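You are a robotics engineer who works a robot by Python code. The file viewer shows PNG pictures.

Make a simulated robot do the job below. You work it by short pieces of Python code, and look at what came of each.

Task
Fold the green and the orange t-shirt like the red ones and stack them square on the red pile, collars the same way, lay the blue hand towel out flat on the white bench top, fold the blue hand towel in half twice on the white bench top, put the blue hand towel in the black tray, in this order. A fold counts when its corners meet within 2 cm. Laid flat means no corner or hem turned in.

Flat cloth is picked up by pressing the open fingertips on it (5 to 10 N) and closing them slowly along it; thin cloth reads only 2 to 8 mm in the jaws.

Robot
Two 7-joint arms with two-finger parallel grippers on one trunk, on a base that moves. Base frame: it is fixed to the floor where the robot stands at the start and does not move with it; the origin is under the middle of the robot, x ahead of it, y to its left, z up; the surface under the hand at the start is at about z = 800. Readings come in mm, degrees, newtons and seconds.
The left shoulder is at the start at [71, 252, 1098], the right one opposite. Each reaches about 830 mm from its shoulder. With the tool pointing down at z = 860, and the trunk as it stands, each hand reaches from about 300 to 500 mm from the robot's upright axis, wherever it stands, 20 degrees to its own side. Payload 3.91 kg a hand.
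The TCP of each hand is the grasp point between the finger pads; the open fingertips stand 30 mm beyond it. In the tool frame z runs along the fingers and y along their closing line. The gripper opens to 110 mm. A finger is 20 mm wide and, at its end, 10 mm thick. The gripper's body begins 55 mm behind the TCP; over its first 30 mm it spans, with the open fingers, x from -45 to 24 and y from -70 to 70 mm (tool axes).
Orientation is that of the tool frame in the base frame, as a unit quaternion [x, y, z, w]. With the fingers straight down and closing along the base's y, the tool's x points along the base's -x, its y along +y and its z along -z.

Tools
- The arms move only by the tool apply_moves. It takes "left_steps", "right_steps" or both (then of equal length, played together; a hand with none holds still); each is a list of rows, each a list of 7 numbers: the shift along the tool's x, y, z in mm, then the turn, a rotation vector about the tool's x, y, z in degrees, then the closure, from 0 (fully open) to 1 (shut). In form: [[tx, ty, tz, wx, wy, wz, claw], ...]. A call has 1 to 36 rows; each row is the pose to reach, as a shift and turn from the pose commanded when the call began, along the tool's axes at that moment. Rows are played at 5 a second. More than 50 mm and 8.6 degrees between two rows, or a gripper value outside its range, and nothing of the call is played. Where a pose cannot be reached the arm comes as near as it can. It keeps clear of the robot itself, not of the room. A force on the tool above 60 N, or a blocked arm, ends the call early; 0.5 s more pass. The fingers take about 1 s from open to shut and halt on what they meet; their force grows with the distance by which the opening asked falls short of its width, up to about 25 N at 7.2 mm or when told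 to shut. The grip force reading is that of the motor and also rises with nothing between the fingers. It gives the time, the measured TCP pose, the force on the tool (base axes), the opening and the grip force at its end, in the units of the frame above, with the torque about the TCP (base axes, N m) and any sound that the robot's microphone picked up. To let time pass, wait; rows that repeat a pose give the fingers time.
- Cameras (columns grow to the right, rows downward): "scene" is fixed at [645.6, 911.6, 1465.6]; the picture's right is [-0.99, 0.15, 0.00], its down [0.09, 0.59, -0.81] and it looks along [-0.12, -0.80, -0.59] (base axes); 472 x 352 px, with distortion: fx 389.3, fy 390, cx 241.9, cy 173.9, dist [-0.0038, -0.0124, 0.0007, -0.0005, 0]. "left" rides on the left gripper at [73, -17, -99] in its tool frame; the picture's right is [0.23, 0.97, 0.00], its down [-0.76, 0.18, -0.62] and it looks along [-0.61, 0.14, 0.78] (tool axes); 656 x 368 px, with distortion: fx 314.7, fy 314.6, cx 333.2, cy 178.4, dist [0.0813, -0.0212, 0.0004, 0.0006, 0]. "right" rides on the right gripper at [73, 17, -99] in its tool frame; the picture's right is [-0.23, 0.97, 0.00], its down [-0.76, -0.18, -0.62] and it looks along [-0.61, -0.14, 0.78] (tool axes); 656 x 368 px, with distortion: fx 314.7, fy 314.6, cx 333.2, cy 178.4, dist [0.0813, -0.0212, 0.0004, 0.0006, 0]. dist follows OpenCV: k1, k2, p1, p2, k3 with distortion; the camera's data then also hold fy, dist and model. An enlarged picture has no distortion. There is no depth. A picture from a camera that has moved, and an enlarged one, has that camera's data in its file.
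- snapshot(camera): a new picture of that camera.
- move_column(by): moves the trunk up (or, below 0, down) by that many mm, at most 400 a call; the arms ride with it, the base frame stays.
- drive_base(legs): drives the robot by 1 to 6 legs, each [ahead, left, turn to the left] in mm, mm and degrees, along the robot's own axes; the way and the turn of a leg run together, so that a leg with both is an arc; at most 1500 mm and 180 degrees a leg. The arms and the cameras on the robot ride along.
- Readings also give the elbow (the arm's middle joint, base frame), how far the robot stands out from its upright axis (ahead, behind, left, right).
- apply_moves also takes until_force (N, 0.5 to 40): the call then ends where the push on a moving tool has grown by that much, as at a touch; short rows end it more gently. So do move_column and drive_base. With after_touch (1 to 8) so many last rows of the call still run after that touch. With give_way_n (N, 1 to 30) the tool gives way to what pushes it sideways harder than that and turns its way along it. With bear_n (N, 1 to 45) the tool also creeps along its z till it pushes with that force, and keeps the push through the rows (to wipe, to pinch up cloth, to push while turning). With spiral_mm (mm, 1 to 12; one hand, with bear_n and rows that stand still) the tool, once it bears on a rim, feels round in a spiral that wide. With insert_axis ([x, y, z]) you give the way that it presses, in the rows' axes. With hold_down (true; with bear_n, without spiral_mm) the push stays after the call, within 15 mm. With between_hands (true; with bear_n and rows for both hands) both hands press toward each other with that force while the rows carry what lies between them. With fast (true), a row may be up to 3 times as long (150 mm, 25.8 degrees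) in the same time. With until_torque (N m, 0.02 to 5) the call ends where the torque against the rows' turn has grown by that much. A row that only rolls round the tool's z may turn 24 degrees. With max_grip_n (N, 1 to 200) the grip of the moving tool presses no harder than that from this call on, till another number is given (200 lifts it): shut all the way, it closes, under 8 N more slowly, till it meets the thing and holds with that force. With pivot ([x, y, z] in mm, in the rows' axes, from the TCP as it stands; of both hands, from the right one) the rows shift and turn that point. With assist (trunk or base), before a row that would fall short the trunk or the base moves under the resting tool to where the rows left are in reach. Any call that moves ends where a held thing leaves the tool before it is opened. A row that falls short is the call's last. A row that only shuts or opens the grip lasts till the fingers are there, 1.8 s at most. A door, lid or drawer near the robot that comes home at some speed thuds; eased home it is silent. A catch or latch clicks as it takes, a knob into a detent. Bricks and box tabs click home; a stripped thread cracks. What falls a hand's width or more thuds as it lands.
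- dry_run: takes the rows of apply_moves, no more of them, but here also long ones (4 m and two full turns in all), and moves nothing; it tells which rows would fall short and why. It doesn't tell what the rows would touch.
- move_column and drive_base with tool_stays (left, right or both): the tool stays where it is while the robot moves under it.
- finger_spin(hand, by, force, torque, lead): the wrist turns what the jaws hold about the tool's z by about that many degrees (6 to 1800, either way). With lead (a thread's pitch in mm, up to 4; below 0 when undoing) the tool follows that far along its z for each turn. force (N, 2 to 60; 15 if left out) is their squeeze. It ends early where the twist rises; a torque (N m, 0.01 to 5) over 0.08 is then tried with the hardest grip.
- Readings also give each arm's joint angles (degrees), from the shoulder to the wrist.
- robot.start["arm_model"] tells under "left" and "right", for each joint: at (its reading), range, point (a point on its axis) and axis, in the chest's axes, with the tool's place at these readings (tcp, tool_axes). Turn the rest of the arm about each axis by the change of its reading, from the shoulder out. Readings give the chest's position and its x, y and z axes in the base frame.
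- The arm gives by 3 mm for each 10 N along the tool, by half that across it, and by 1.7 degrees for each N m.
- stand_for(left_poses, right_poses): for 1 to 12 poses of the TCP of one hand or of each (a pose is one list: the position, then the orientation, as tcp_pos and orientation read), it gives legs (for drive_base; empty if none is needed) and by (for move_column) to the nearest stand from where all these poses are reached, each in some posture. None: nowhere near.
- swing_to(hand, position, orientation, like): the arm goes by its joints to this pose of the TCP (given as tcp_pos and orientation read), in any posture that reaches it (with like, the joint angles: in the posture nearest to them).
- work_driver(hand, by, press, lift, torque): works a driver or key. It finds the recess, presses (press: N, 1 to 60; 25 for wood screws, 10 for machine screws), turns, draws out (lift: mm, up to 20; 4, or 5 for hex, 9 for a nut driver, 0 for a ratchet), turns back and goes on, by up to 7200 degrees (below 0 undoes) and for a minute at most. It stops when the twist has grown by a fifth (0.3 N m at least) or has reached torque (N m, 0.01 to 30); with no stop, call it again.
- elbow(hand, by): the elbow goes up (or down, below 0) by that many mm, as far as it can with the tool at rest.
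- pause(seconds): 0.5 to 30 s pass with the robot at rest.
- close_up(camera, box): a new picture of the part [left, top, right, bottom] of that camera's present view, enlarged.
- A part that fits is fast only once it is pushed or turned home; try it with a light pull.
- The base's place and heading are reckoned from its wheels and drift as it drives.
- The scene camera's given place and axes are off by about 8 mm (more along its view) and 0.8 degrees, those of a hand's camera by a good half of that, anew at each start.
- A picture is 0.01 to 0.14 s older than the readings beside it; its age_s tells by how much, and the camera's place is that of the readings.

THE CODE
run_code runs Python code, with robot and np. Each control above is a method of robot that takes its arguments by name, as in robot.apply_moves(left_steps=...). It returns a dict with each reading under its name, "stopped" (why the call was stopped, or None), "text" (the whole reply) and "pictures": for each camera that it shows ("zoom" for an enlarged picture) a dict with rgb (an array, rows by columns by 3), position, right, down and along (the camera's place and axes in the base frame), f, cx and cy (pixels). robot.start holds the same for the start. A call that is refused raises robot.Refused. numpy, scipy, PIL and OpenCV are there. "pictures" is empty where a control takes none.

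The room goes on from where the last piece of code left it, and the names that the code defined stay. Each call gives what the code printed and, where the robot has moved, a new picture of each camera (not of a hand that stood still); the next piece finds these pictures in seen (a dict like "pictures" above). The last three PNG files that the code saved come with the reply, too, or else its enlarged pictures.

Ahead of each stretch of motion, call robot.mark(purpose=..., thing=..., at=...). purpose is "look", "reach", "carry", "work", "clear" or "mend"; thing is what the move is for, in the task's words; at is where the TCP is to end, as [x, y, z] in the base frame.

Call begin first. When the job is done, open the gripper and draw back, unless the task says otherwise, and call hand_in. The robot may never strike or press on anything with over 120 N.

Request:
begin()

```text
The code runs in /workdir/runs/start0.
clock: 0.0
left_tcp_pos: [446.5, 274.3, 1107.6]
left_orientation: [-0.003, 1.0, 0.004, 0.002]
left_force: [0.0, 0.0, 0.0]
left_torque: [0.0, 0.0, 0.0]
left_gripper_width: 110.0
left_gripper_force: 0.0
left_joint angles: [132.8, 52.4, -70.3, 108.0, -72.3, 115.6, -118.8]
left_elbow: [289.1, 498.9, 1157.0]
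right_tcp_pos: [358.5, -77.8, 1145.9]
right_orientation: [0.004, 1.0, -0.001, 0.0]
right_force: [0.0, 0.0, 0.0]
right_torque: [0.0, 0.0, 0.0]
right_gripper_width: 110.0
right_gripper_force: 0.1
right_joint angles: [134.5, 21.5, -61.1, 111.1, -62.6, 115.5, -80.1]
right_elbow: [377.0, -350.1, 1192.0]
trunk travel left (down, up): [-362.0, 152.0]
robot x, y, heading: [-0.0, 0.0, 0.4]
stands out: [500.0, 300.0, 570.0, 420.0]
chest position: [53.9, 0.0, 1107.6]
chest axes: [[0.8666, 0.0, -0.499], [0.0, 1.0, 0.0], [0.499, 0.0, 0.8666]]
at 0 s; pictures: scene, right, left
```

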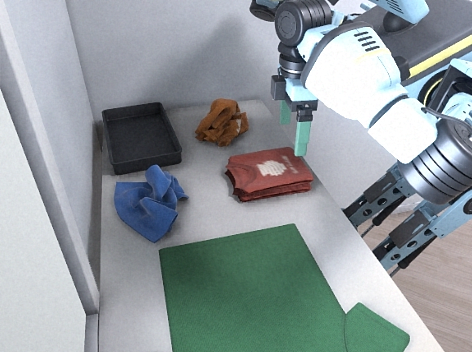

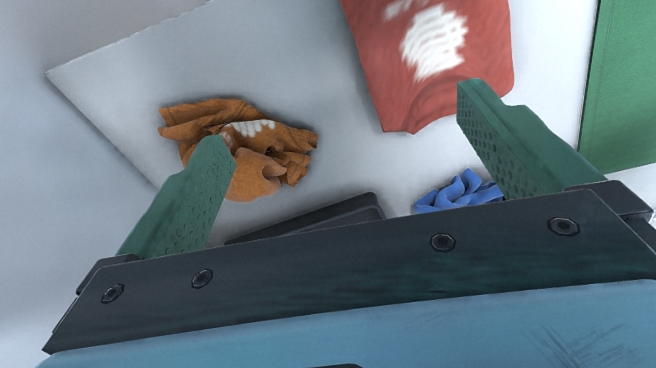

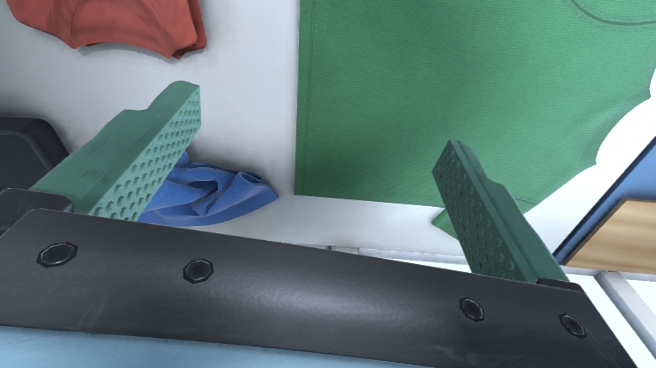

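```python
import os, json
from PIL import Image
print(os.getcwd())
print(robot.start.keys())
for k,v in robot.start['pictures'].items():
    print(k, {a:(b if a!='rgb' else b.shape) for a,b in v.items()})
print(robot.start['text'])
print(robot.start['arm_model'])
r=robot.close_up(camera='scene', box=[0,0,472,352])
print(r['text'])
print({a:(b if a!='rgb' else b.shape) for a,b in r['pictures']['zoom'].items()})
r=robot.close_up(camera='scene', box=[200,120,340,225])
r=robot.close_up(camera='scene', box=[140,190,430,352])
```

```text
/workdir/runs/start0
dict_keys(['stopped', 'text', 'clock', 'left_tcp_pos', 'left_orientation', 'left_force', 'left_torque', 'left_gripper_width', 'left_gripper_force', 'left_joint angles', 'left_elbow', 'right_tcp_pos', 'right_orientation', 'right_force', 'right_torque', 'right_gripper_width', 'right_gripper_force', 'right_joint angles', 'right_elbow', 'trunk travel left (down, up)', 'robot x, y, heading', 'stands out', 'chest position', 'chest axes', 'pictures', 'arm_model'])
scene {'position': array([ 645.6,  911.6, 1465.6]), 'right': array([-0.9892,  0.1468,  0.    ]), 'down': array([ 0.0868,  0.5852, -0.8062]), 'along': array([-0.1183, -0.7975, -0.5916]), 'f': 389.3, 'cx': 241.9, 'cy': 173.9, 'fy': 390.0, 'dist': array([-0.0038, -0.0124,  0.0007, -0.0005,  0.    ]), 'model': 'radial', 'age_s': 0.043, 'rgb': (352, 472, 3)}
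right {'position': array([ 285.3,  -59.5, 1244.3]), 'right': array([ 0.2349,  0.972 , -0.0034]), 'down': array([ 0.7598, -0.1813,  0.6244]), 'along': array([ 0.6063, -0.1493, -0.7811]), 'f': 314.7, 'cx': 333.2, 'cy': 178.4, 'fy': 314.6, 'dist': array([ 0.0813, -0.0212,  0.0004,  0.0006,  0.    ]), 'model': 'radial', 'age_s': 0.035, 'rgb': (368, 656, 3)}
left {'position': array([ 373.9,  256.6, 1205.6]), 'right': array([-0.234 ,  0.9723,  0.0043]), 'down': array([0.7576, 0.1795, 0.6276]), 'along': array([ 0.6093,  0.1502, -0.7786]), 'f': 314.7, 'cx': 333.2, 'cy': 178.4, 'fy': 314.6, 'dist': array([ 0.0813, -0.0212,  0.0004,  0.0006,  0.    ]), 'model': 'radial', 'age_s': 0.04, 'rgb': (368, 656, 3)}
clock: 0.0
left_tcp_pos: [446.5, 274.3, 1107.6]
left_orientation: [-0.003, 1.0, 0.004, 0.002]
left_force: [0.0, 0.0, 0.0]
left_torque: [0.0, 0.0, 0.0]
left_gripper_width: 110.0
left_gripper_force: 0.0
left_joint angles: [132.8, 52.4, -70.3, 108.0, -72.3, 115.6, -118.8]
left_elbow: [289.1, 498.9, 1157.0]
right_tcp_pos: [358.5, -77.8, 1145.9]
right_orientation: [0.004, 1.0, -0.001, 0.0]
right_force: [0.0, 0.0, 0.0]
right_torque: [0.0, 0.0, 0.0]
right_gripper_width: 110.0
right_gripper_force: 0.1
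right_joint angles: [134.5, 21.5, -61.1, 111.1, -62.6, 115.5, -80.1]
right_elbow: [377.0, -350.1, 1192.0]
trunk travel left (down, up): [-362.0, 152.0]
robot x, y, heading: [-0.0, 0.0, 0.4]
stands out: [500.0, 300.0, 570.0, 420.0]
chest position: [53.9, 0.0, 1107.6]
chest axes: [[0.8666, 0.0, -0.499], [0.0, 1.0, 0.0], [0.499, 0.0, 0.8666]]
{'left': {'at': [132.76, 52.44, -70.29, 107.98, -72.28, 115.59, -118.79], 'range': [[-66.0, 170.0], [-23.0, 147.0], [-147.0, 147.0], [2.0, 144.0], [-164.0, 164.0], [-115.0, 115.0], [-172.0, 172.0]], 'point': [[20.0, 182.0, 0.0], [20.0, 252.0, 0.0], [64.7, 331.1, 41.3], [178.5, 498.6, 160.4], [210.5, 438.2, 237.1], [245.0, 273.0, 360.3], [272.6, 273.4, 312.7]], 'axis': [[0.0, -1.0, 0.0], [-0.6789, 0.0, 0.7342], [-0.4476, -0.7927, -0.4139], [0.8354, -0.2056, -0.5097], [-0.1652, 0.7906, -0.5896], [0.7536, 0.4868, 0.4416], [-0.5024, -0.0066, 0.8646]], 'slides': [False, False, False, False, False, False, False], 'tcp': [340.5, 274.3, 196.0], 'tool_axes': [[-0.8646, -0.0059, -0.5024], [-0.0085, 1.0, 0.0027], [0.5024, 0.0066, -0.8646]]}, 'right': {'at': [134.49, 21.54, -61.09, 111.12, -62.61, 115.46, -80.09], 'range': [[-66.0, 170.0], [-23.0, 147.0], [-147.0, 147.0], [2.0, 144.0], [-164.0, 164.0], [-115.0, 115.0], [-172.0, 172.0]], 'point': [[20.0, -182.0, 0.0], [20.0, -252.0, 0.0], [86.3, -288.7, 65.1], [237.5, -349.8, 234.0], [221.4, -263.6, 287.6], [150.1, -77.3, 349.6], [177.6, -77.4, 302.0]], 'axis': [[0.0, -1.0, 0.0], [0.7008, 0.0, -0.7134], [0.6636, -0.3672, 0.6518], [-0.7401, -0.4496, 0.5001], [-0.3412, 0.8919, 0.2969], [-0.855, -0.1633, -0.4923], [0.4993, -0.0025, -0.8664]], 'slides': [False, False, False, False, False, False, False], 'tcp': [245.0, -77.7, 185.0], 'tool_axes': [[-0.8664, 0.009, -0.4993], [0.009, 1.0, 0.0023], [0.4993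, -0.0025, -0.8664]]}}
0.99 times; it has an f, cx and cy of its own
{'position': array([ 645.6,  911.6, 1465.6]), 'right': array([-0.9892,  0.1468,  0.    ]), 'down': array([ 0.0868,  0.5852, -0.8062]), 'along': array([-0.1183, -0.7975, -0.5916]), 'f': 386.2, 'cx': 241.5, 'cy': 173.5, 'age_s': 0.043, 'rgb': (351, 472, 3)}
at 0 s; pictures: 002_zoom.png, 003_zoom.png, 004_zoom.png
```

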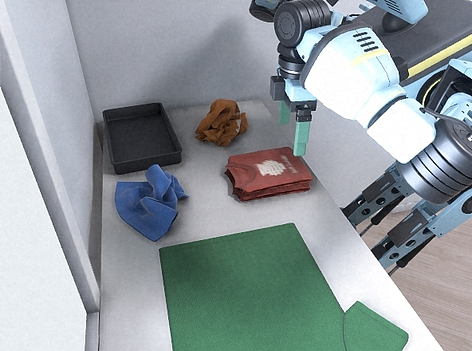

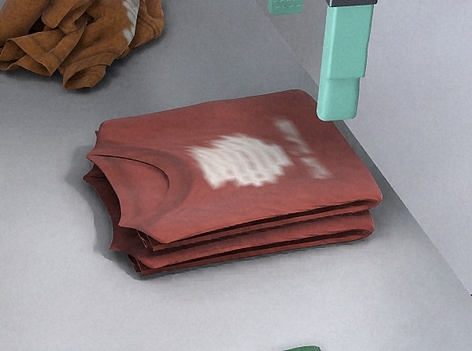

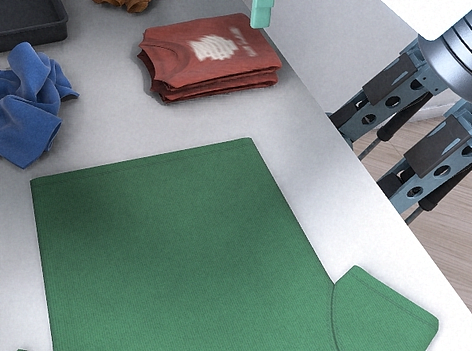

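```python
import cv2
from scipy.spatial.transform import Rotation as Rot
def camR(c): return np.array([c['right'],c['down'],c['along']])
def proj(c,P):
    P=np.asarray(P,float); sh=P.shape[:-1]
    q=(P.reshape(-1,3)-c['position'])@camR(c).T
    z=np.where(q[:,2]>1,q[:,2],np.nan)
    x=q[:,0]/z; y=q[:,1]/z
    if 'dist' in c and c['dist'] is not None:
        k1,k2,p1,p2,k3=c['dist']; r2=x*x+y*y
        rad=1+k1*r2+k2*r2**2+k3*r2**3
        xd=x*rad+2*p1*x*y+p2*(r2+2*x*x); yd=y*rad+p1*(r2+2*y*y)+2*p2*x*y
        bad=r2>2.2
        x=np.where(bad,np.nan,xd); y=np.where(bad,np.nan,yd)
    return np.stack([c['f']*x+c['cx'],c.get('fy',c['f'])*y+c['cy']],-1).reshape(sh+(2,))
def ray(c,u,v):
    K=np.array([[c['f'],0,c['cx']],[0,c.get('fy',c['f']),c['cy']],[0,0,1]])
    d=np.array(c['dist']) if 'dist' in c and c['dist'] is not None else np.zeros(5)
    x,y=cv2.undistortPointsIter(np.array([[[u,v]]],float),K,d,None,None,(3,50,1e-9))[0,0]
    r=np.array([x,y,1.])@camR(c); return r/np.linalg.norm(r)
def bp(c,u,v,z=800):
    r=ray(c,u,v); t=(z-c['position'][2])/r[2]; return c['position']+t*r
def tri(obs):
    A=np.zeros((3,3)); b=np.zeros(3)
    for c,u,v in obs:
        r=ray(c,u,v); M=np.eye(3)-np.outer(r,r); A+=M; b+=M@c['position']
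    P=np.linalg.solve(A,b)
    return P,[round(float(np.linalg.norm(np.cross(P-c['position'],ray(c,u,v)))),1) for c,u,v in obs]
def ortho(c,xr=(200,950),yr=(-700,950),z=800,s=0.7,grid=True,step=100):
    # picture: up = +x, left = +y
    ys=np.arange(yr[1],yr[0],-1/s); xs=np.arange(xr[1],xr[0],-1/s)
    Y,X=np.meshgrid(ys,xs)
    uv=proj(c,np.stack([X,Y,np.full_like(X,z)],-1)); uv=np.nan_to_num(uv,nan=-10).astype(np.float32)
    im=cv2.remap(np.ascontiguousarray(c['rgb']),uv[...,0],uv[...,1],cv2.INTER_CUBIC)
    if grid: im=drawgrid(im,xr,yr,s,step)
    return im
def drawgrid(im,xr,yr,s,step=100):
    o=im.copy()
    for x in range(int(np.ceil(xr[0]/step))*step,int(xr[1])+1,step):
        r=int(round((xr[1]-x)*s)); cv2.line(o,(0,r),(o.shape[1],r),(255,255,0),1)
    for y in range(int(np.ceil(yr[0]/step))*step,int(yr[1])+1,step):
        cc=int(round((yr[1]-y)*s)); cv2.line(o,(cc,0),(cc,o.shape[0]),(255,255,0),1)
    o=cv2.addWeighted(o,0.35,im,0.65,0)
    for x in range(int(np.ceil(xr[0]/step))*step,int(xr[1])+1,step):
        r=int(round((xr[1]-x)*s)); cv2.putText(o,str(x),(2,r-2),0,0.4,(255,0,255),1)
    for y in range(int(np.ceil(yr[0]/step))*step,int(yr[1])+1,step):
        cc=int(round((yr[1]-y)*s)); cv2.putText(o,str(y),(cc+2,12),0,0.4,(255,0,255),1)
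    return o
def save(im,name): Image.fromarray(np.asarray(im).astype(np.uint8)).save(name)
P0=robot.start['pictures']
save(ortho(P0['scene']),'o_scene.png'); save(ortho(P0['left']),'o_left.png'); save(ortho(P0['right']),'o_right.png')
```

```text
at 0 s; pictures: o_scene.png, o_left.png, o_right.png
```

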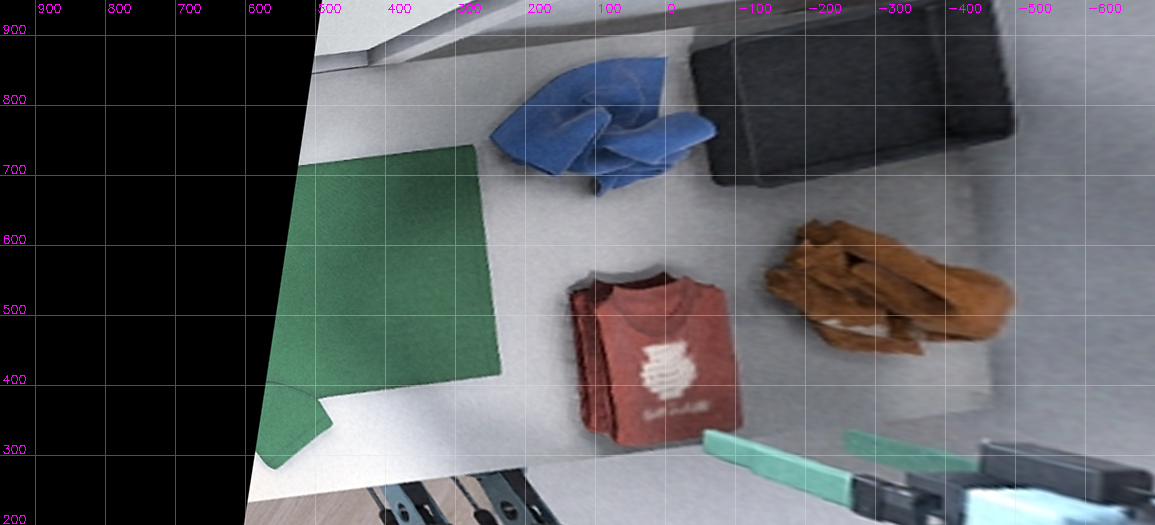

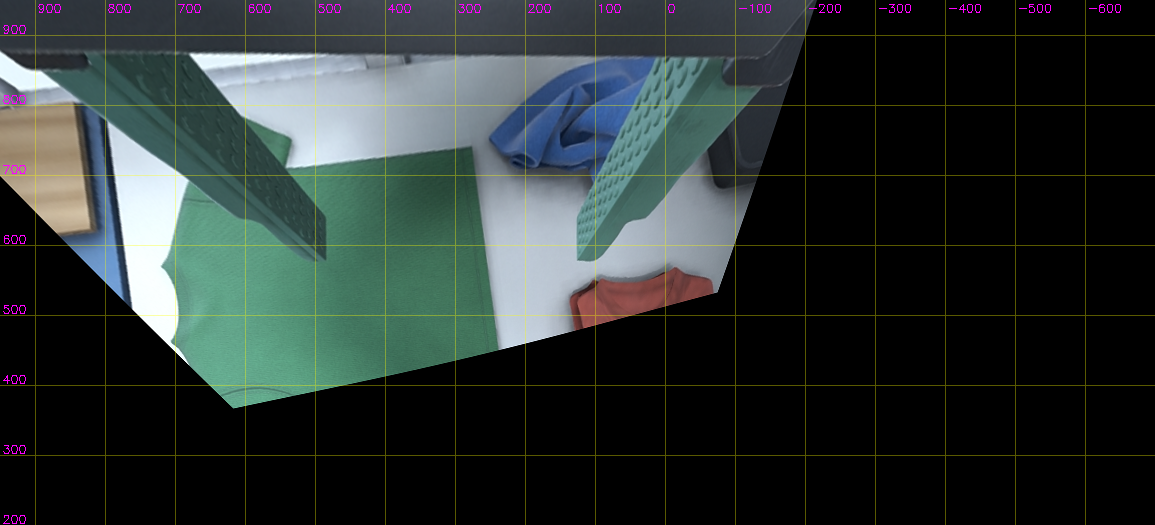

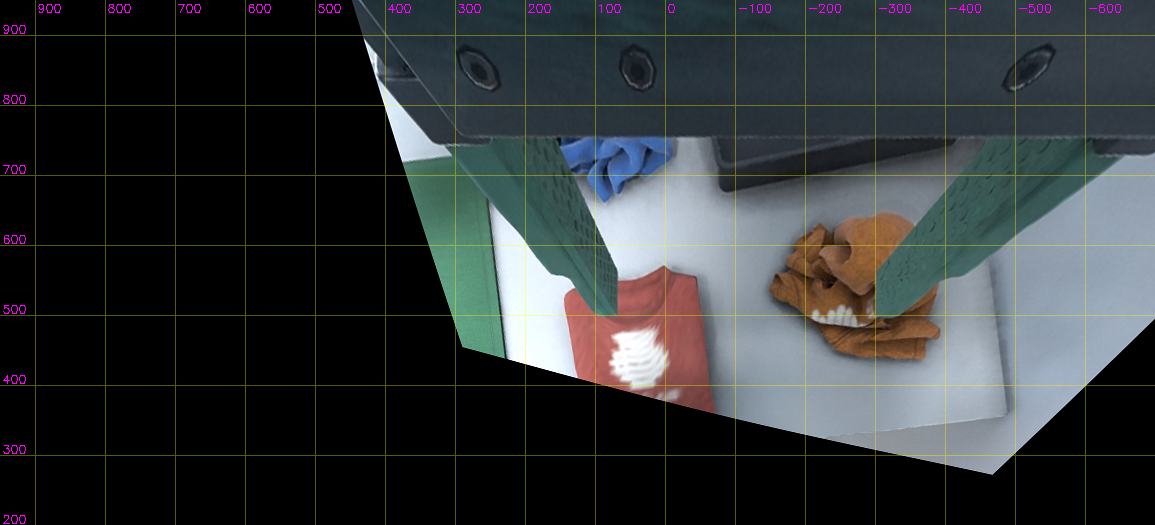

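```python
def zoom(cam,box):
    return robot.close_up(camera=cam,box=[int(b) for b in box])['pictures']['zoom']
z1=zoom('scene',[215,150,295,210]); z2=zoom('scene',[255,145,335,205]); z3=zoom('left',[0,0,220,124])
save(cv2.resize(z1['rgb'],None,fx=2,fy=2,interpolation=cv2.INTER_CUBIC),'a.png')
save(cv2.resize(z2['rgb'],None,fx=2,fy=2,interpolation=cv2.INTER_CUBIC),'b.png')
save(cv2.resize(z3['rgb'],None,fx=1.5,fy=1.5,interpolation=cv2.INTER_CUBIC),'c.png')
```

```text
at 0 s; pictures: a.png, b.png, c.png
```

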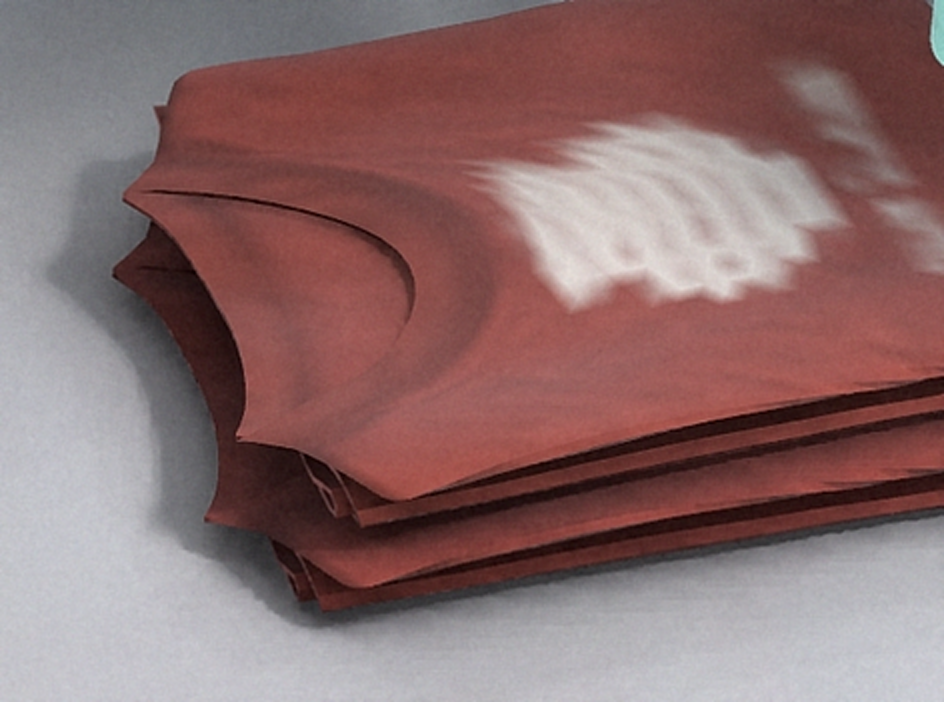

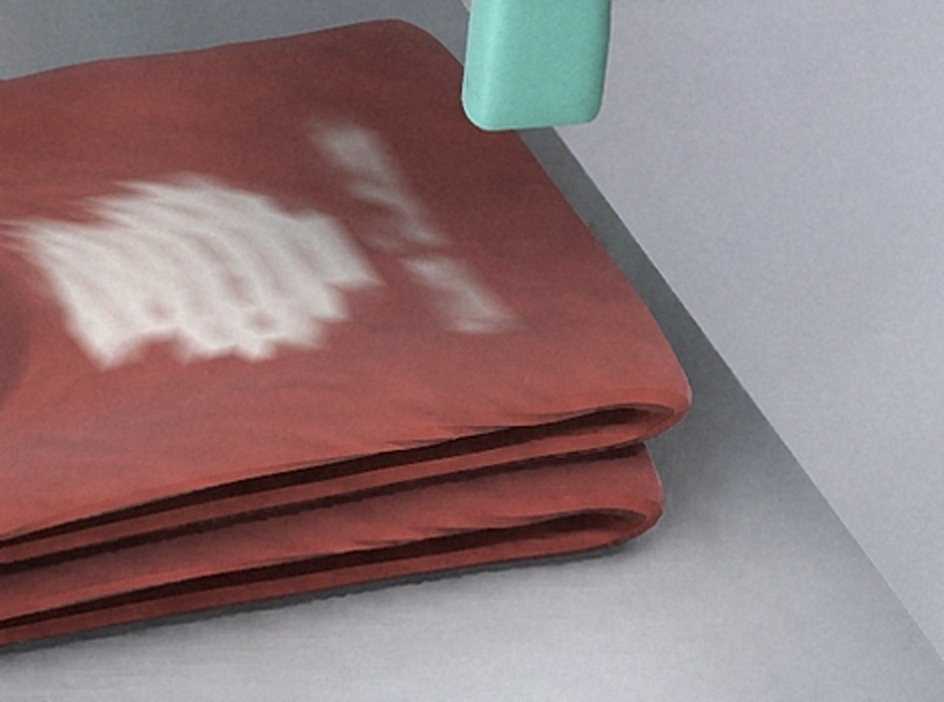

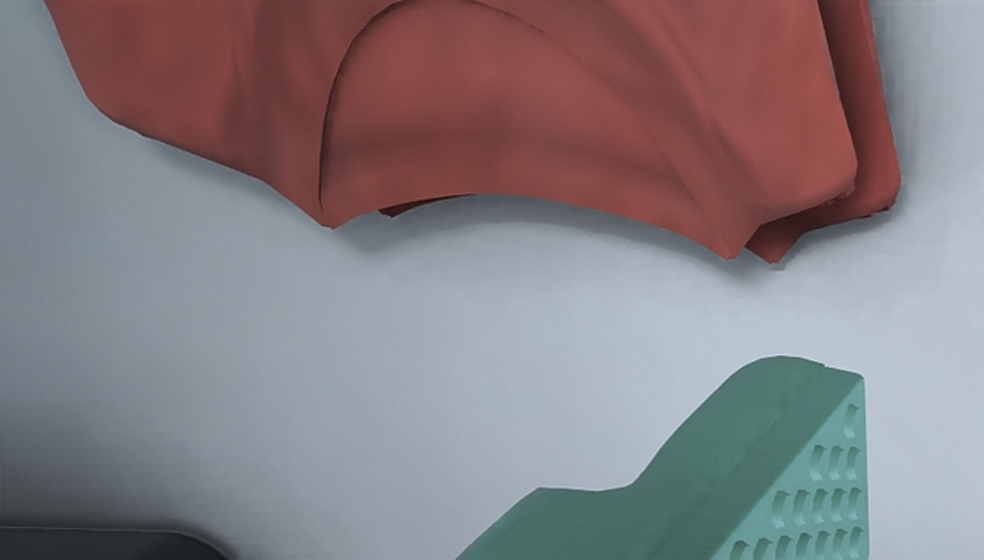

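```python
z4=zoom('right',[120,80,350,210]); z5=zoom('scene',[100,155,200,245]); z6=zoom('right',[300,0,560,146])
save(cv2.resize(z4['rgb'],None,fx=1.5,fy=1.5,interpolation=cv2.INTER_CUBIC),'a.png')
save(cv2.resize(z5['rgb'],None,fx=2,fy=2,interpolation=cv2.INTER_CUBIC),'b.png')
save(cv2.resize(z6['rgb'],None,fx=1.5,fy=1.5,interpolation=cv2.INTER_CUBIC),'c.png')
```

```text
at 0 s; pictures: a.png, b.png, c.png
```

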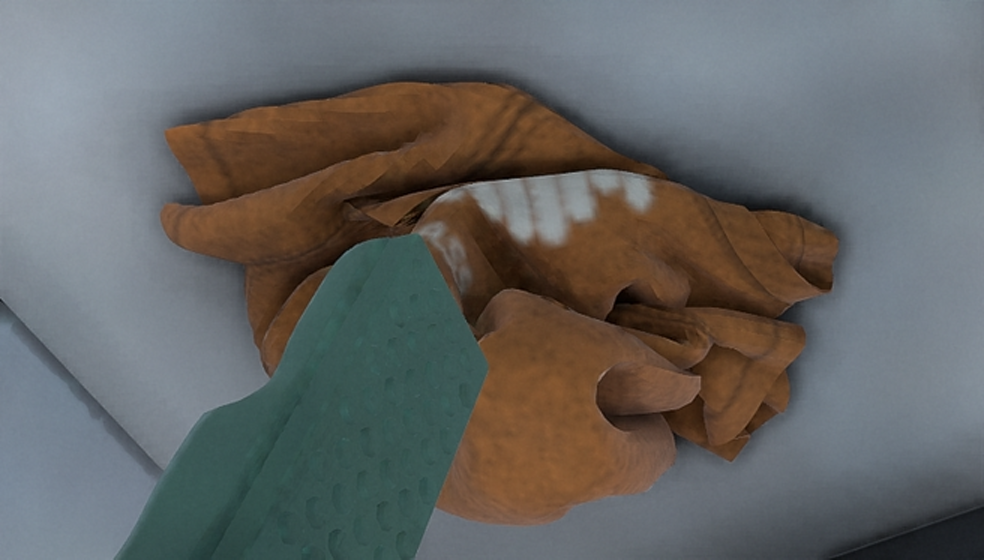

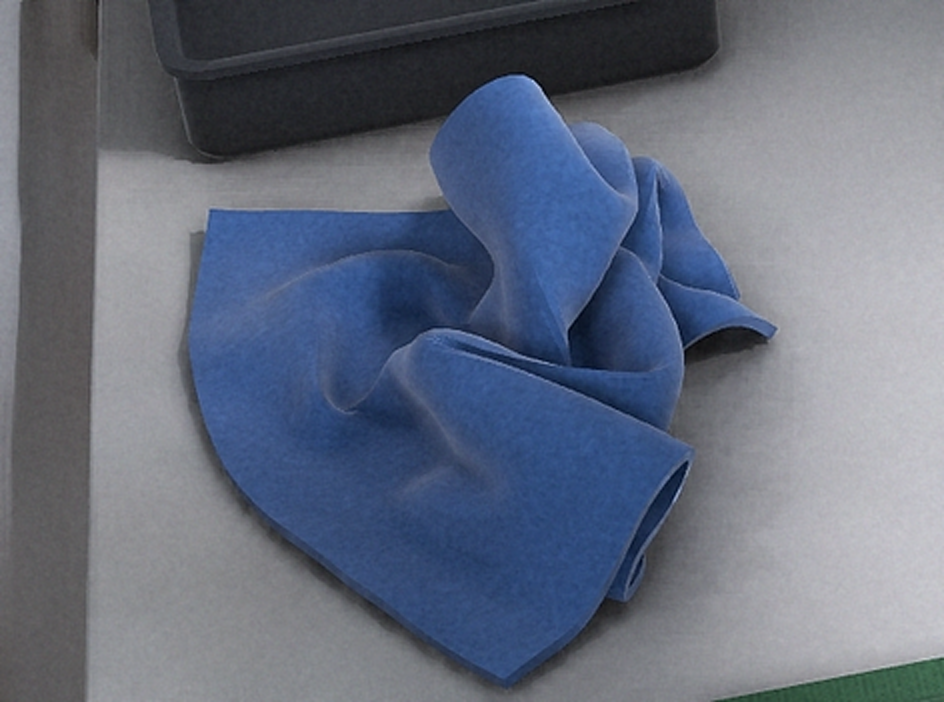

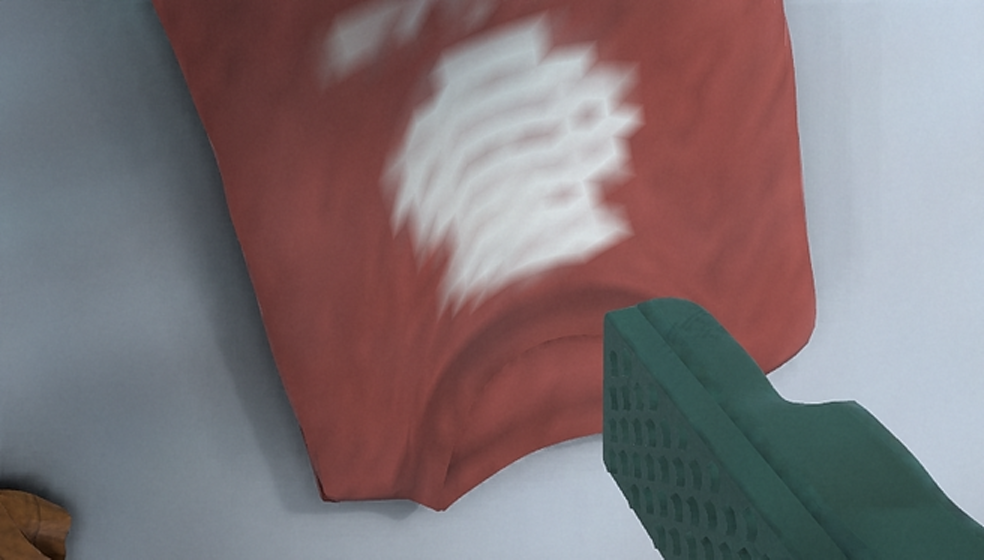

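```python
def S(c,u,v,k): return (c,(u+0.5)/k-0.5,(v+0.5)/k-0.5)
np.set_printoptions(precision=1,suppress=True)
print('A',tri([S(z1,123,197,2),S(z3,330,228,1.5),S(z6,440,511,1.5)]))
print('B',tri([S(z1,236,439,2),S(z3,733,260,1.5)]))
print('A2',tri([S(z1,113,274,2),S(z3,390,216,1.5)]))
print('B2',tri([S(z1,204,521,2),S(z3,775,264,1.5)]))
print('sh-',tri([S(z1,180,78,2),S(z3,100,110,1.5),S(z6,325,498,1.5)]))
print('sh+',tri([S(z1,398,499,2),S(z3,857,175,1.5),S(z6,812,340,1.5)]))
for nm,p,z in [('fold+',(690,395),835),('fold-',(405,22),838),('lowfold+',(660,515),812)]:
    print(nm,bp(*S(z2,*p,2),z))
print('low hem+',bp(*S(z1,322,610,2),802))
def hires(cam,xr,yr,z=800,s=1.5,mag=3,grid=True,step=50,fr=None):
    """ortho picture out of enlarged tiles; fr: optional map (u,v)->base xy"""
    base=robot.snapshot(camera=cam)['pictures'][cam]
    H,W=base['rgb'].shape[:2]
    ys=np.arange(yr[1],yr[0],-1/s); xs=np.arange(xr[1],xr[0],-1/s)
    Y,X=np.meshgrid(ys,xs)
    if fr is not None: X,Y=fr(X,Y)
    Pw=np.stack([X,Y,np.full_like(X,z)],-1)
    uv=np.nan_to_num(proj(base,Pw),nan=-99)
    out=np.zeros(X.shape+(3,),np.uint8)
    tw,th=W/mag,H/mag
    ok=(uv[...,0]>=0)&(uv[...,0]<W)&(uv[...,1]>=0)&(uv[...,1]<H)
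    for i in range(mag):
        for j in range(mag):
            m=ok&(uv[...,0]>=i*tw)&(uv[...,0]<(i+1)*tw)&(uv[...,1]>=j*th)&(uv[...,1]<(j+1)*th)
            if m.sum()<20: continue
            box=[max(0,i*tw-10),max(0,j*th-8),min(W,(i+1)*tw+10),min(H,(j+1)*th+8)]
            zc=zoom(cam,box)
            q=np.nan_to_num(proj(zc,Pw),nan=-99).astype(np.float32)
            im=cv2.remap(np.ascontiguousarray(zc['rgb']),q[...,0],q[...,1],cv2.INTER_CUBIC)
            out[m]=im[m]
    return drawgrid(out,xr,yr,s,step) if grid else out
a=hires('scene',(230,950),(-100,650),s=1.3); b=hires('left',(330,900),(150,950),s=1.4)
save(a,'a.png'); save(b,'b.png')
z7=zoom('left',[480,0,656,100]); save(z7['rgb'],'c.png')
```

```text
A (array([559.2,  -0.1, 820. ]), [0.4, 0.5, 0.2])
B (array([544. , 100.5, 820.7]), [0.3, 0.3])
A2 (array([562.4,   2.4, 798.8]), [0.3, 0.3])
B2 (array([551.9, 103.1, 799.5]), [0.5, 0.5])
sh- (array([539.6, -44. , 824.6]), [0.6, 0.6, 0.1])
sh+ (array([513.1, 133.8, 826.3]), [0.8, 1.2, 1.9])
fold+ [331.7 111.6 835. ]
fold- [358.8 -49.4 838. ]
lowfold+ [340.5 125.8 812. ]
low hem+ [530.5 140.7 802. ]
at 0 s; pictures: a.png, b.png, c.png
```

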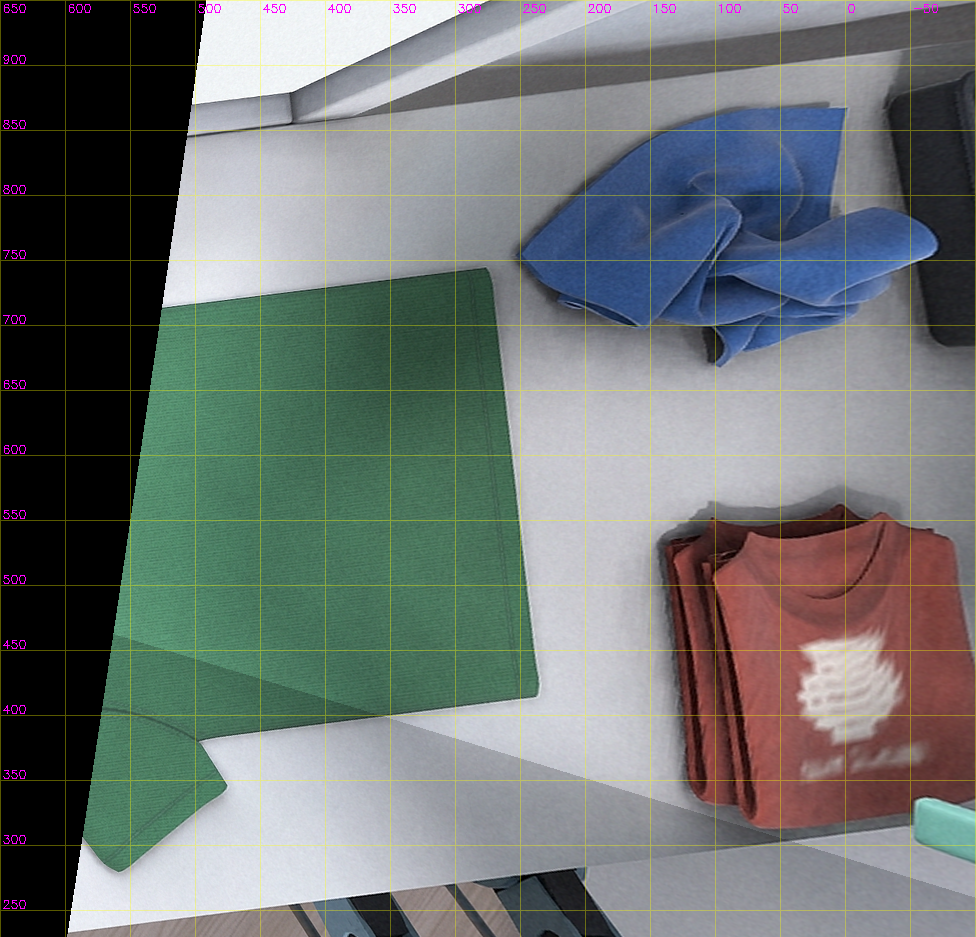

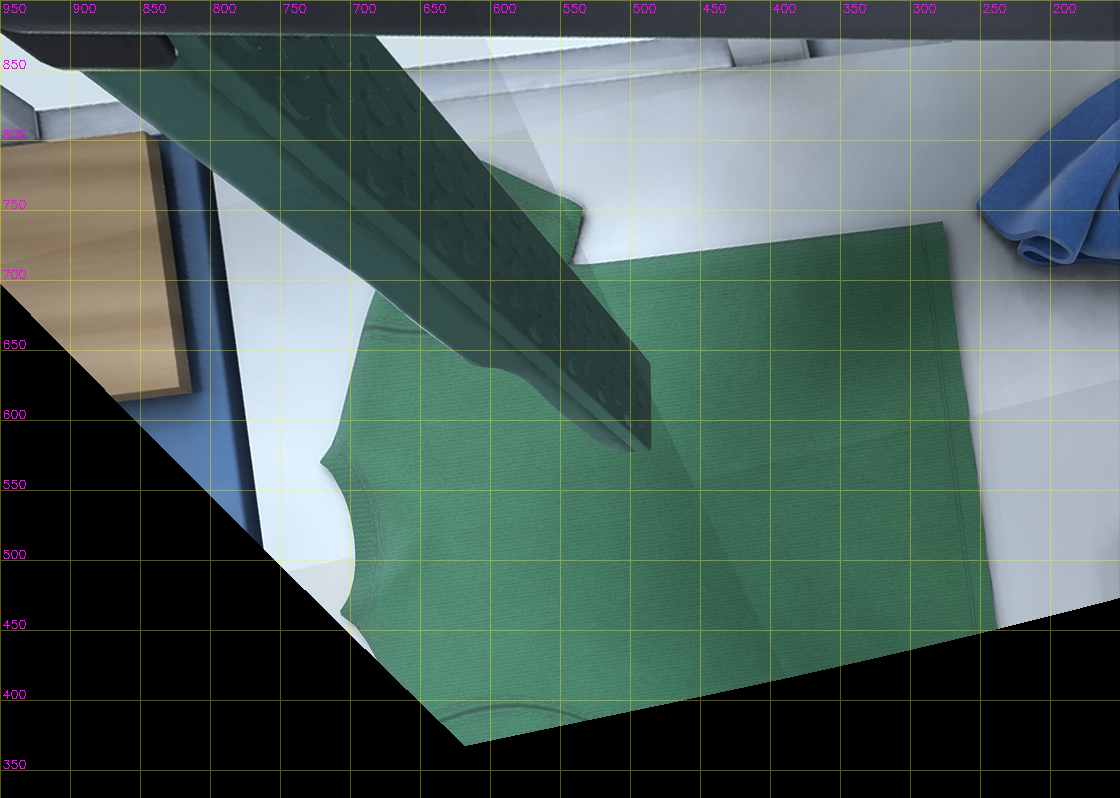

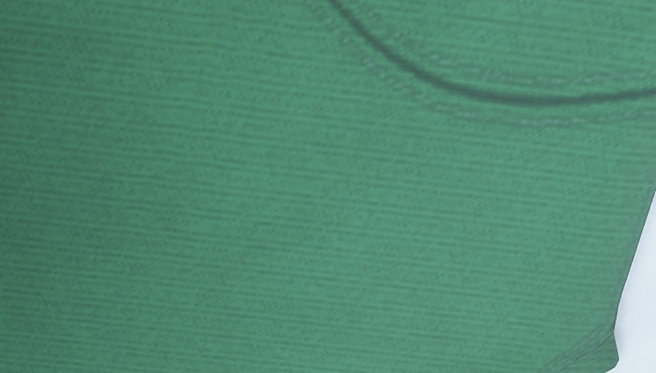

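```python
TH=np.radians(6.8); cT,sT=np.cos(TH),np.sin(TH)
def B(u,v,z=None):
    x=u*cT-v*sT; y=u*sT+v*cT
    return (x,y) if z is None else np.array([x,y,z],float)
def UV(p): return np.array([p[0]*cT+p[1]*sT,-p[0]*sT+p[1]*cT]+list(p[2:]))
RB=Rot.from_euler('z',TH); DOWN=Rot.from_quat([0,1,0,0])
def ori(yaw=0,tu=0,tv=0):
    """yaw about vertical (0: closing along v); then lean so that the fingertips point toward +u by tu, toward +v by tv (deg)"""
    return RB*Rot.from_rotvec(np.radians([tv,-tu,0]))*Rot.from_euler('z',yaw,degrees=True)*DOWN
ST=dict(robot.start)
def row(p0,R0,p,R,cl):
    return list(map(float,R0.inv().apply(np.asarray(p)-p0)))+list(map(float,np.degrees((R0.inv()*R).as_rotvec())))+[float(cl)]
def cur(h): return np.array(ST[h+'_tcp_pos'],float),Rot.from_quat(ST[h+'_orientation'])
for u in (350,450,550,650,700,750,800,860):
    p0,R0=cur('left')
    r=robot.dry_run(left_steps=[row(p0,R0,B(u,150,830),ori(0),0)])
    print(u,r['text'])
print(r.keys())
```

```text
350 every row is in reach
450 every row is in reach
550 every row is in reach
650 every row is in reach
700 every row is in reach
750 left hand would fall short: row 1 (row 1: the arm is stretched; short by 23.0 mm and 0.0 degrees; the last pose is in reach with the trunk moved by -100.0 mm; with assist the robot looks for a place from which the rows are in reach)
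800 left hand would fall short: row 1 (row 1: the arm is stretched; short by 82.0 mm and 1.0 degrees; no clear posture reaches the last pose from here; it does with the base 100.0 mm ahead and 0.0 to the left and the trunk moved by -150.0; with assist the robot looks for a place from which the rows are in reach)
860 left hand would fall short: row 1 (row 1: the arm is stretched; short by 150.0 mm and 2.0 degrees; no clear posture reaches the last pose from here; it does with the base 200.0 mm ahead and 0.0 to the left; with assist the robot looks for a place from which the rows are in reach)
dict_keys(['stopped', 'text', 'left hand would fall short', 'pictures'])
at 0 s; pictures: scene
```

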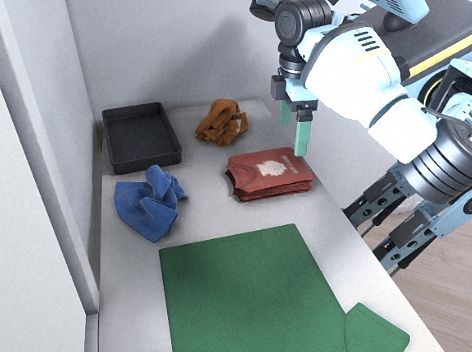

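```python
def tcp_from_tip(tip,R): return np.asarray(tip,float)-R.apply([0,0,30.])
def pose(u,v,z,R): return list(map(float,tcp_from_tip(B(u,v,z),R)))+list(map(float,R.as_quat()))
# emulate the base standing at v=350 by shifting the targets
for h,v,us in (('left',515-350,(835,)),('right',205-350,(755,))):
  for u in us:
    for t in (0,15,25,35,45):
        p0,R0=cur(h); R=ori(0,t)
        r=robot.dry_run(**{h+'_steps':[row(p0,R0,tcp_from_tip(B(u,v,800),R),R,0)]})
        print(h,u,t,r['text'][:230])
for h,v,u,t in (('left',165,362,25),('left',165,362,40),('right',-145,452,40),('left',165,660,-15),('left',165,660,-25),('right',-145,570,-25),('right',-145,570,-35)):
    p0,R0=cur(h); R=ori(0,t)
    r=robot.dry_run(**{h+'_steps':[row(p0,R0,tcp_from_tip(B(u,v,805),R),R,0)]})
    print(h,u,t,r['text'][:230])
print(robot.stand_for(left_poses=[pose(835,515,800,ori(0,30)),pose(362,515,800,ori(0,20))],right_poses=[pose(755,205,800,ori(0,30)),pose(452,205,800,ori(0,20))])['text'])
```

```text
left 835 0 left hand would fall short: row 1 (row 1: the arm is stretched; short by 120.0 mm and 1.0 degrees; no clear posture reaches the last pose from here; it does with the base 200.0 mm ahead and 0.0 to the left; with assist the robot l
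left 835 15 left hand would fall short: row 1 (row 1: the arm is stretched; short by 59.0 mm and 2.0 degrees; no clear posture reaches the last pose from here; it does with the base 100.0 mm ahead and 0.0 to the left; with assist the robot lo
left 835 25 left hand would fall short: row 1 (row 1: the arm is stretched; short by 15.0 mm and 1.0 degrees; the last pose is in reach with the trunk moved by -50.0 mm; with assist the robot looks for a place from which the rows are in reach
left 835 35 every row is in reach
left 835 45 every row is in reach
right 755 0 right hand would fall short: row 1 (row 1: the arm is stretched; short by 104.0 mm and 1.0 degrees; no clear posture reaches the last pose from here; it does with the base 200.0 mm ahead and 0.0 to the left; with assist the robot 
right 755 15 right hand would fall short: row 1 (row 1: the arm is stretched; short by 40.0 mm and 1.0 degrees; the last pose is in reach with the trunk moved by -200.0 mm; with assist the robot looks for a place from which the rows are in rea
right 755 25 every row is in reach
right 755 35 every row is in reach
right 755 45 every row is in reach
left 362 25 left hand would fall short: row 1 (row 1: joint 4 at its end (1 is at the shoulder); short by 120.0 mm and 10.0 degrees; the last pose is in reach with the trunk moved by 100.0 mm; with assist the robot looks for a place from whic
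left 362 40 left hand would fall short: row 1 (row 1: joint 4 at its end (1 is at the shoulder); short by 161.0 mm and 20.0 degrees; the last pose is in reach with the trunk moved by 100.0 mm; with assist the robot looks for a place from whic
right 452 40 every row is in reach
left 660 -15 every row is in reach
left 660 -25 left hand would fall short: row 1 (row 1: the arm is stretched; short by 22.0 mm and 2.0 degrees; the last pose is in reach with the trunk moved by -100.0 mm; with assist the robot looks for a place from which the rows are in reac
right 570 -25 every row is in reach
right 570 -35 right hand would fall short: row 1 (row 1: the arm is stretched; short by 33.0 mm and 3.0 degrees; the last pose is in reach with the trunk moved by -150.0 mm; with assist the robot looks for a place from which the rows are in rea
legs: [[225.0, 150.0, 0.0], [0.0, 0.0, 30.0]]
by: 100.0
at 0 s; pictures: scene
```

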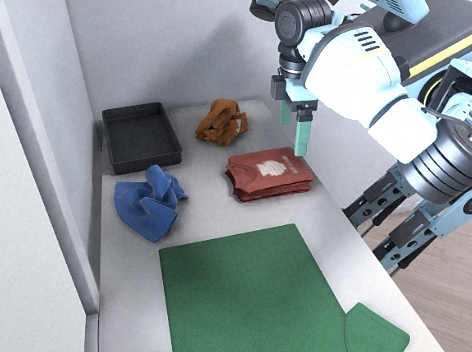

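```python
from scipy.optimize import least_squares
AM=robot.start['arm_model']
def chest(st=None):
    st=st or ST
    return np.array(st['chest position'],float),np.array(st['chest axes'],float).T
def fk(h,q,full=False):
    m=AM[h]; R=np.eye(3); t=np.zeros(3); pts=[]
    for i in range(7):
        a=np.array(m['axis'][i]); a=a/np.linalg.norm(a); p=np.array(m['point'][i])
        pts.append(R@p+t)
        Ri=cv2.Rodrigues(a*np.radians(q[i]-m['at'][i]))[0]
        t=t+R@(p-Ri@p); R=R@Ri
    P=R@np.array(m['tcp'])+t; Rt=R@np.array(m['tool_axes']).T
    return (P,Rt,np.array(pts)) if full else (P,Rt)
for h in ('left','right'):
    cp,cR=chest(); P,Rt,pts=fk(h,ST[h+'_joint angles'],True)
    print(cp+cR@P,ST[h+'_tcp_pos'],Rot.from_matrix(cR@Rt).as_quat().round(3).tolist()); print((pts@cR.T+cp))
def ik(h,p,R,ch=None,q0=None,margin=2):
    cp,cR=ch or chest(); m=AM[h]; rg=np.array(m['range'])
    q0=np.clip(np.array(q0 if q0 is not None else ST[h+'_joint angles'],float),rg[:,0]+margin+.1,rg[:,1]-margin-.1)
    pt=cR.T@(np.asarray(p)-cp); Rt=cR.T@R.as_matrix()
    def f(q):
        P,Rm=fk(h,q); e=cv2.Rodrigues(Rt.T@Rm)[0].ravel()
        return np.r_[P-pt,e*300,(q-q0)*0.01]
    s=least_squares(f,q0,bounds=(rg[:,0]+margin,rg[:,1]-margin),xtol=1e-5,ftol=1e-6)
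    e=f(s.x); return s.x,round(float(np.linalg.norm(e[:3])),1),round(float(np.degrees(np.linalg.norm(e[3:6])/300)),1)
def chest_at(u,v,head=6.8,st=None):
    st=st or ST
    cp,cR=chest(st); x,y,hd=st['robot x, y, heading']
    Rz=Rot.from_euler('z',head-hd,degrees=True).as_matrix()
    return Rz@(cp-[x,y,0])+B(u,v,0),Rz@cR
ch=chest_at(0,350)
for h,v,u,t in (('left',515,362,0),('left',515,362,-10),('left',515,362,10),('right',205,452,30),('left',515,660,-15),('right',205,570,-30),('left',515,835,30),('left',515,835,35),('right',205,755,20),('right',205,755,30)):
    R=ori(0,t); print(h,u,t,ik(h,tcp_from_tip(B(u,v,800),R),R,ch))
```

```text
[ 446.8  274.1 1107.7] [446.5, 274.3, 1107.6] [-0.002, 1.0, 0.004, 0.002]
[[  71.2  182.  1097.6]
 [  71.2  252.  1097.6]
 [ 130.6  331.1 1111.2]
 [ 288.8  498.4 1157.7]
 [ 354.7  438.  1208.2]
 [ 445.8  272.6 1297.8]
 [ 446.   273.1 1242.7]]
[ 358.5  -77.6 1145.7] [358.5, -77.8, 1145.9] [0.004, 1.0, -0.002, 0.0]
[[  71.2 -182.  1097.6]
 [  71.2 -252.  1097.6]
 [ 161.2 -288.6 1121. ]
 [ 376.5 -349.6 1191.9]
 [ 389.3 -263.4 1246.4]
 [ 358.4  -77.1 1335.7]
 [ 358.5  -77.2 1280.7]]
left 362 0 (array([ 104.3,   46.4,  -89.3,  132.9, -105.1,   89.5,  -93.1]), 0.0, 0.0)
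left 362 -10 (array([103.5,  44.9, -87.1, 125.3, -94.6,  91.2, -99.3]), 0.0, 0.0)
left 362 10 (array([ 101.5,   47.1,  -89.4,  139.8, -117.9,   91.7,  -87.4]), 0.0, 0.0)
right 452 30 (array([ 106.6,   41.1,  -98.7,  132.8, -139.3,   86.6,  -84.5]), 0.0, 0.0)
left 660 -15 (array([ 112.2,   -2. ,  -87. ,   10.7,  -91.3,   96.5, -166.7]), 8.9, 1.1)
right 570 -30 (array([ 108.8,    6.2,  -85.9,   34.4,  -84.3,  109. , -150.6]), 0.0, 0.0)
left 835 30 (array([ 109.5,   -1.9,  -81.4,   10.8, -109.2,   50.6, -163.4]), 19.1, 1.7)
left 835 35 (array([ 109.8,   -2.1,  -94.9,   10.8,  -98.3,   44.8, -161.3]), 7.9, 0.7)
right 755 20 (array([ 112.4,    7.3,  -93.1,   36.8, -101.9,   64.4, -147.5]), 0.0, 0.0)
right 755 30 (array([ 110.7,   15.6,  -92.9,   55.1, -116.3,   58.6, -132.4]), 0.0, 0.0)
at 0 s; pictures: none, as the robot has not moved
```

```python
LOG=[]
def upd(r,show=True):
    global ST
    for k,v in r.items():
        if k not in ('pictures',): ST[k]=v
    LOG.append(r)
    if show: status(r)
    return r
def tip(h,st=None):
    st=st or ST
    R=Rot.from_quat(st[h+'_orientation']); return UV(np.array(st[h+'_tcp_pos'])+R.apply([0,0,30.]))
def status(r=None):
    r=r or ST
    print('t',ST['clock'],'stopped',r.get('stopped'),'base',UV(ST['robot x, y, heading'][:2]),ST['robot x, y, heading'][2],'chest z',ST['chest position'][2])
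    for h in ('left','right'):
        R=Rot.from_quat(ST[h+'_orientation']); zz=RB.inv().apply(R.apply([0,0,1]))
        print(' ',h,'tip',tip(h),'dir',np.round(zz,2).tolist(),'w',ST[h+'_gripper_width'],'gf',ST[h+'_gripper_force'],'F',ST[h+'_force'],'q',ST[h+'_joint angles'])
    for line in r.get('text','').split('\n'):
        if not any(line.startswith(k) for k in ('clock','left_','right_','trunk travel','robot x','stands out','chest ')) and line.strip(): print('  >',line)
def drive_to(u,v,head=6.8,**kw):
    x,y,hd=ST['robot x, y, heading']; d=np.array(B(u,v))-[x,y]; dt=head-hd
    a=np.radians(hd+dt/2); k=1 if abs(dt)<1e-3 else np.radians(dt/2)/np.sin(np.radians(dt/2))
    leg=[float(k*(d[0]*np.cos(a)+d[1]*np.sin(a))),float(k*(-d[0]*np.sin(a)+d[1]*np.cos(a))),float(dt)]
    print('leg',np.round(leg,1))
    return upd(robot.drive_base(legs=[leg],**kw))
def mark(purpose,thing,u,v,z): robot.mark(purpose=purpose,thing=thing,at=[float(a) for a in B(u,v,z)])
mark('reach','green t-shirt',360,515,830)
r=drive_to(0,350)
print(r['text'])
```

```text
leg [-19.5 349.6   6.4]
t 4.0 stopped None base [  2.4 349.5] 6.0 chest z 1107.6
  left tip [ 455.   619.8 1077.4] dir [0.0, 0.01, -1.0] w 110.0 gf 0.0 F [0.1, 0.3, -0.1] q [132.8, 52.4, -70.3, 108.0, -72.3, 115.6, -118.8]
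  right tip [ 362.4  268.5 1115.7] dir [-0.0, -0.0, -1.0] w 110.0 gf 0.1 F [-0.4, -0.2, -0.2] q [134.5, 21.5, -61.1, 111.1, -62.6, 115.5, -80.1]
clock: 4.0
left_tcp_pos: [378.3, 669.1, 1107.4]
left_orientation: [-0.057, 0.998, 0.003, 0.002]
left_force: [0.1, 0.3, -0.1]
left_torque: [-0.03, 0.01, 0.0]
left_gripper_width: 110.0
left_gripper_force: 0.0
left_joint angles: [132.8, 52.4, -70.3, 108.0, -72.3, 115.6, -118.8]
left_elbow: [197.1, 875.0, 1157.1]
right_tcp_pos: [328.1, 309.6, 1145.7]
right_orientation: [-0.049, 0.999, -0.001, 0.0]
right_force: [-0.4, -0.2, -0.2]
right_torque: [0.03, -0.06, 0.0]
right_gripper_width: 110.0
right_gripper_force: 0.1
right_joint angles: [134.5, 21.5, -61.1, 111.1, -62.6, 115.5, -80.1]
right_elbow: [375.1, 41.3, 1191.9]
trunk travel left (down, up): [-362.0, 152.0]
robot x, y, heading: [-39.0, 347.3, 6.0]
stands out: [500.0, 300.0, 570.0, 420.0]
chest position: [16.8, 354.5, 1107.6]
chest axes: [[0.8617, 0.0923, -0.499], [-0.1066, 0.9943, -0.0002], [0.4961, 0.0534, 0.8666]]
at 4 s; pictures: scene, right, left
```

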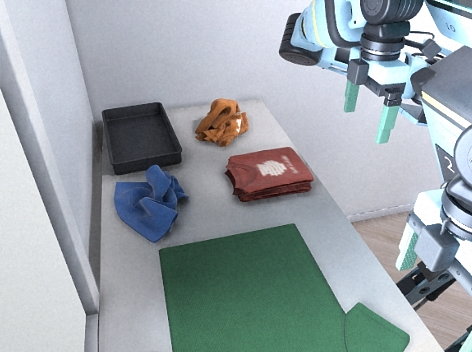

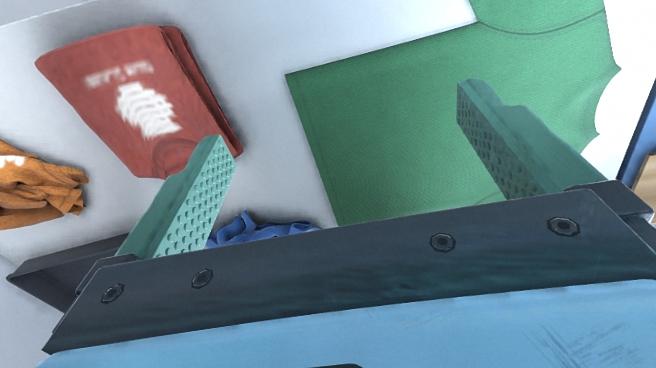

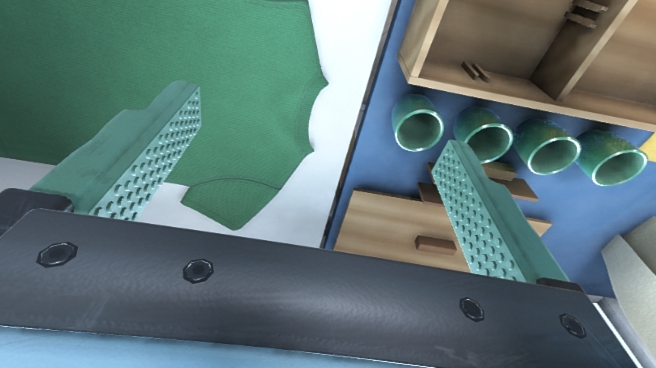

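```python
def H(cam,ur,vr,z=800,s=1.5,mag=2,grid=True,step=50): return hires(cam,ur,vr,z,s,mag,grid,step,fr=lambda U,V:B(U,V))
save(H('left',(300,920),(150,1100),s=1.15),'a.png'); save(H('right',(280,800),(-150,720),s=1.3),'b.png'); save(H('scene',(280,920),(-150,600),s=1.3,mag=3),'c.png')
```

```text
at 4 s; pictures: a.png, b.png, c.png
```

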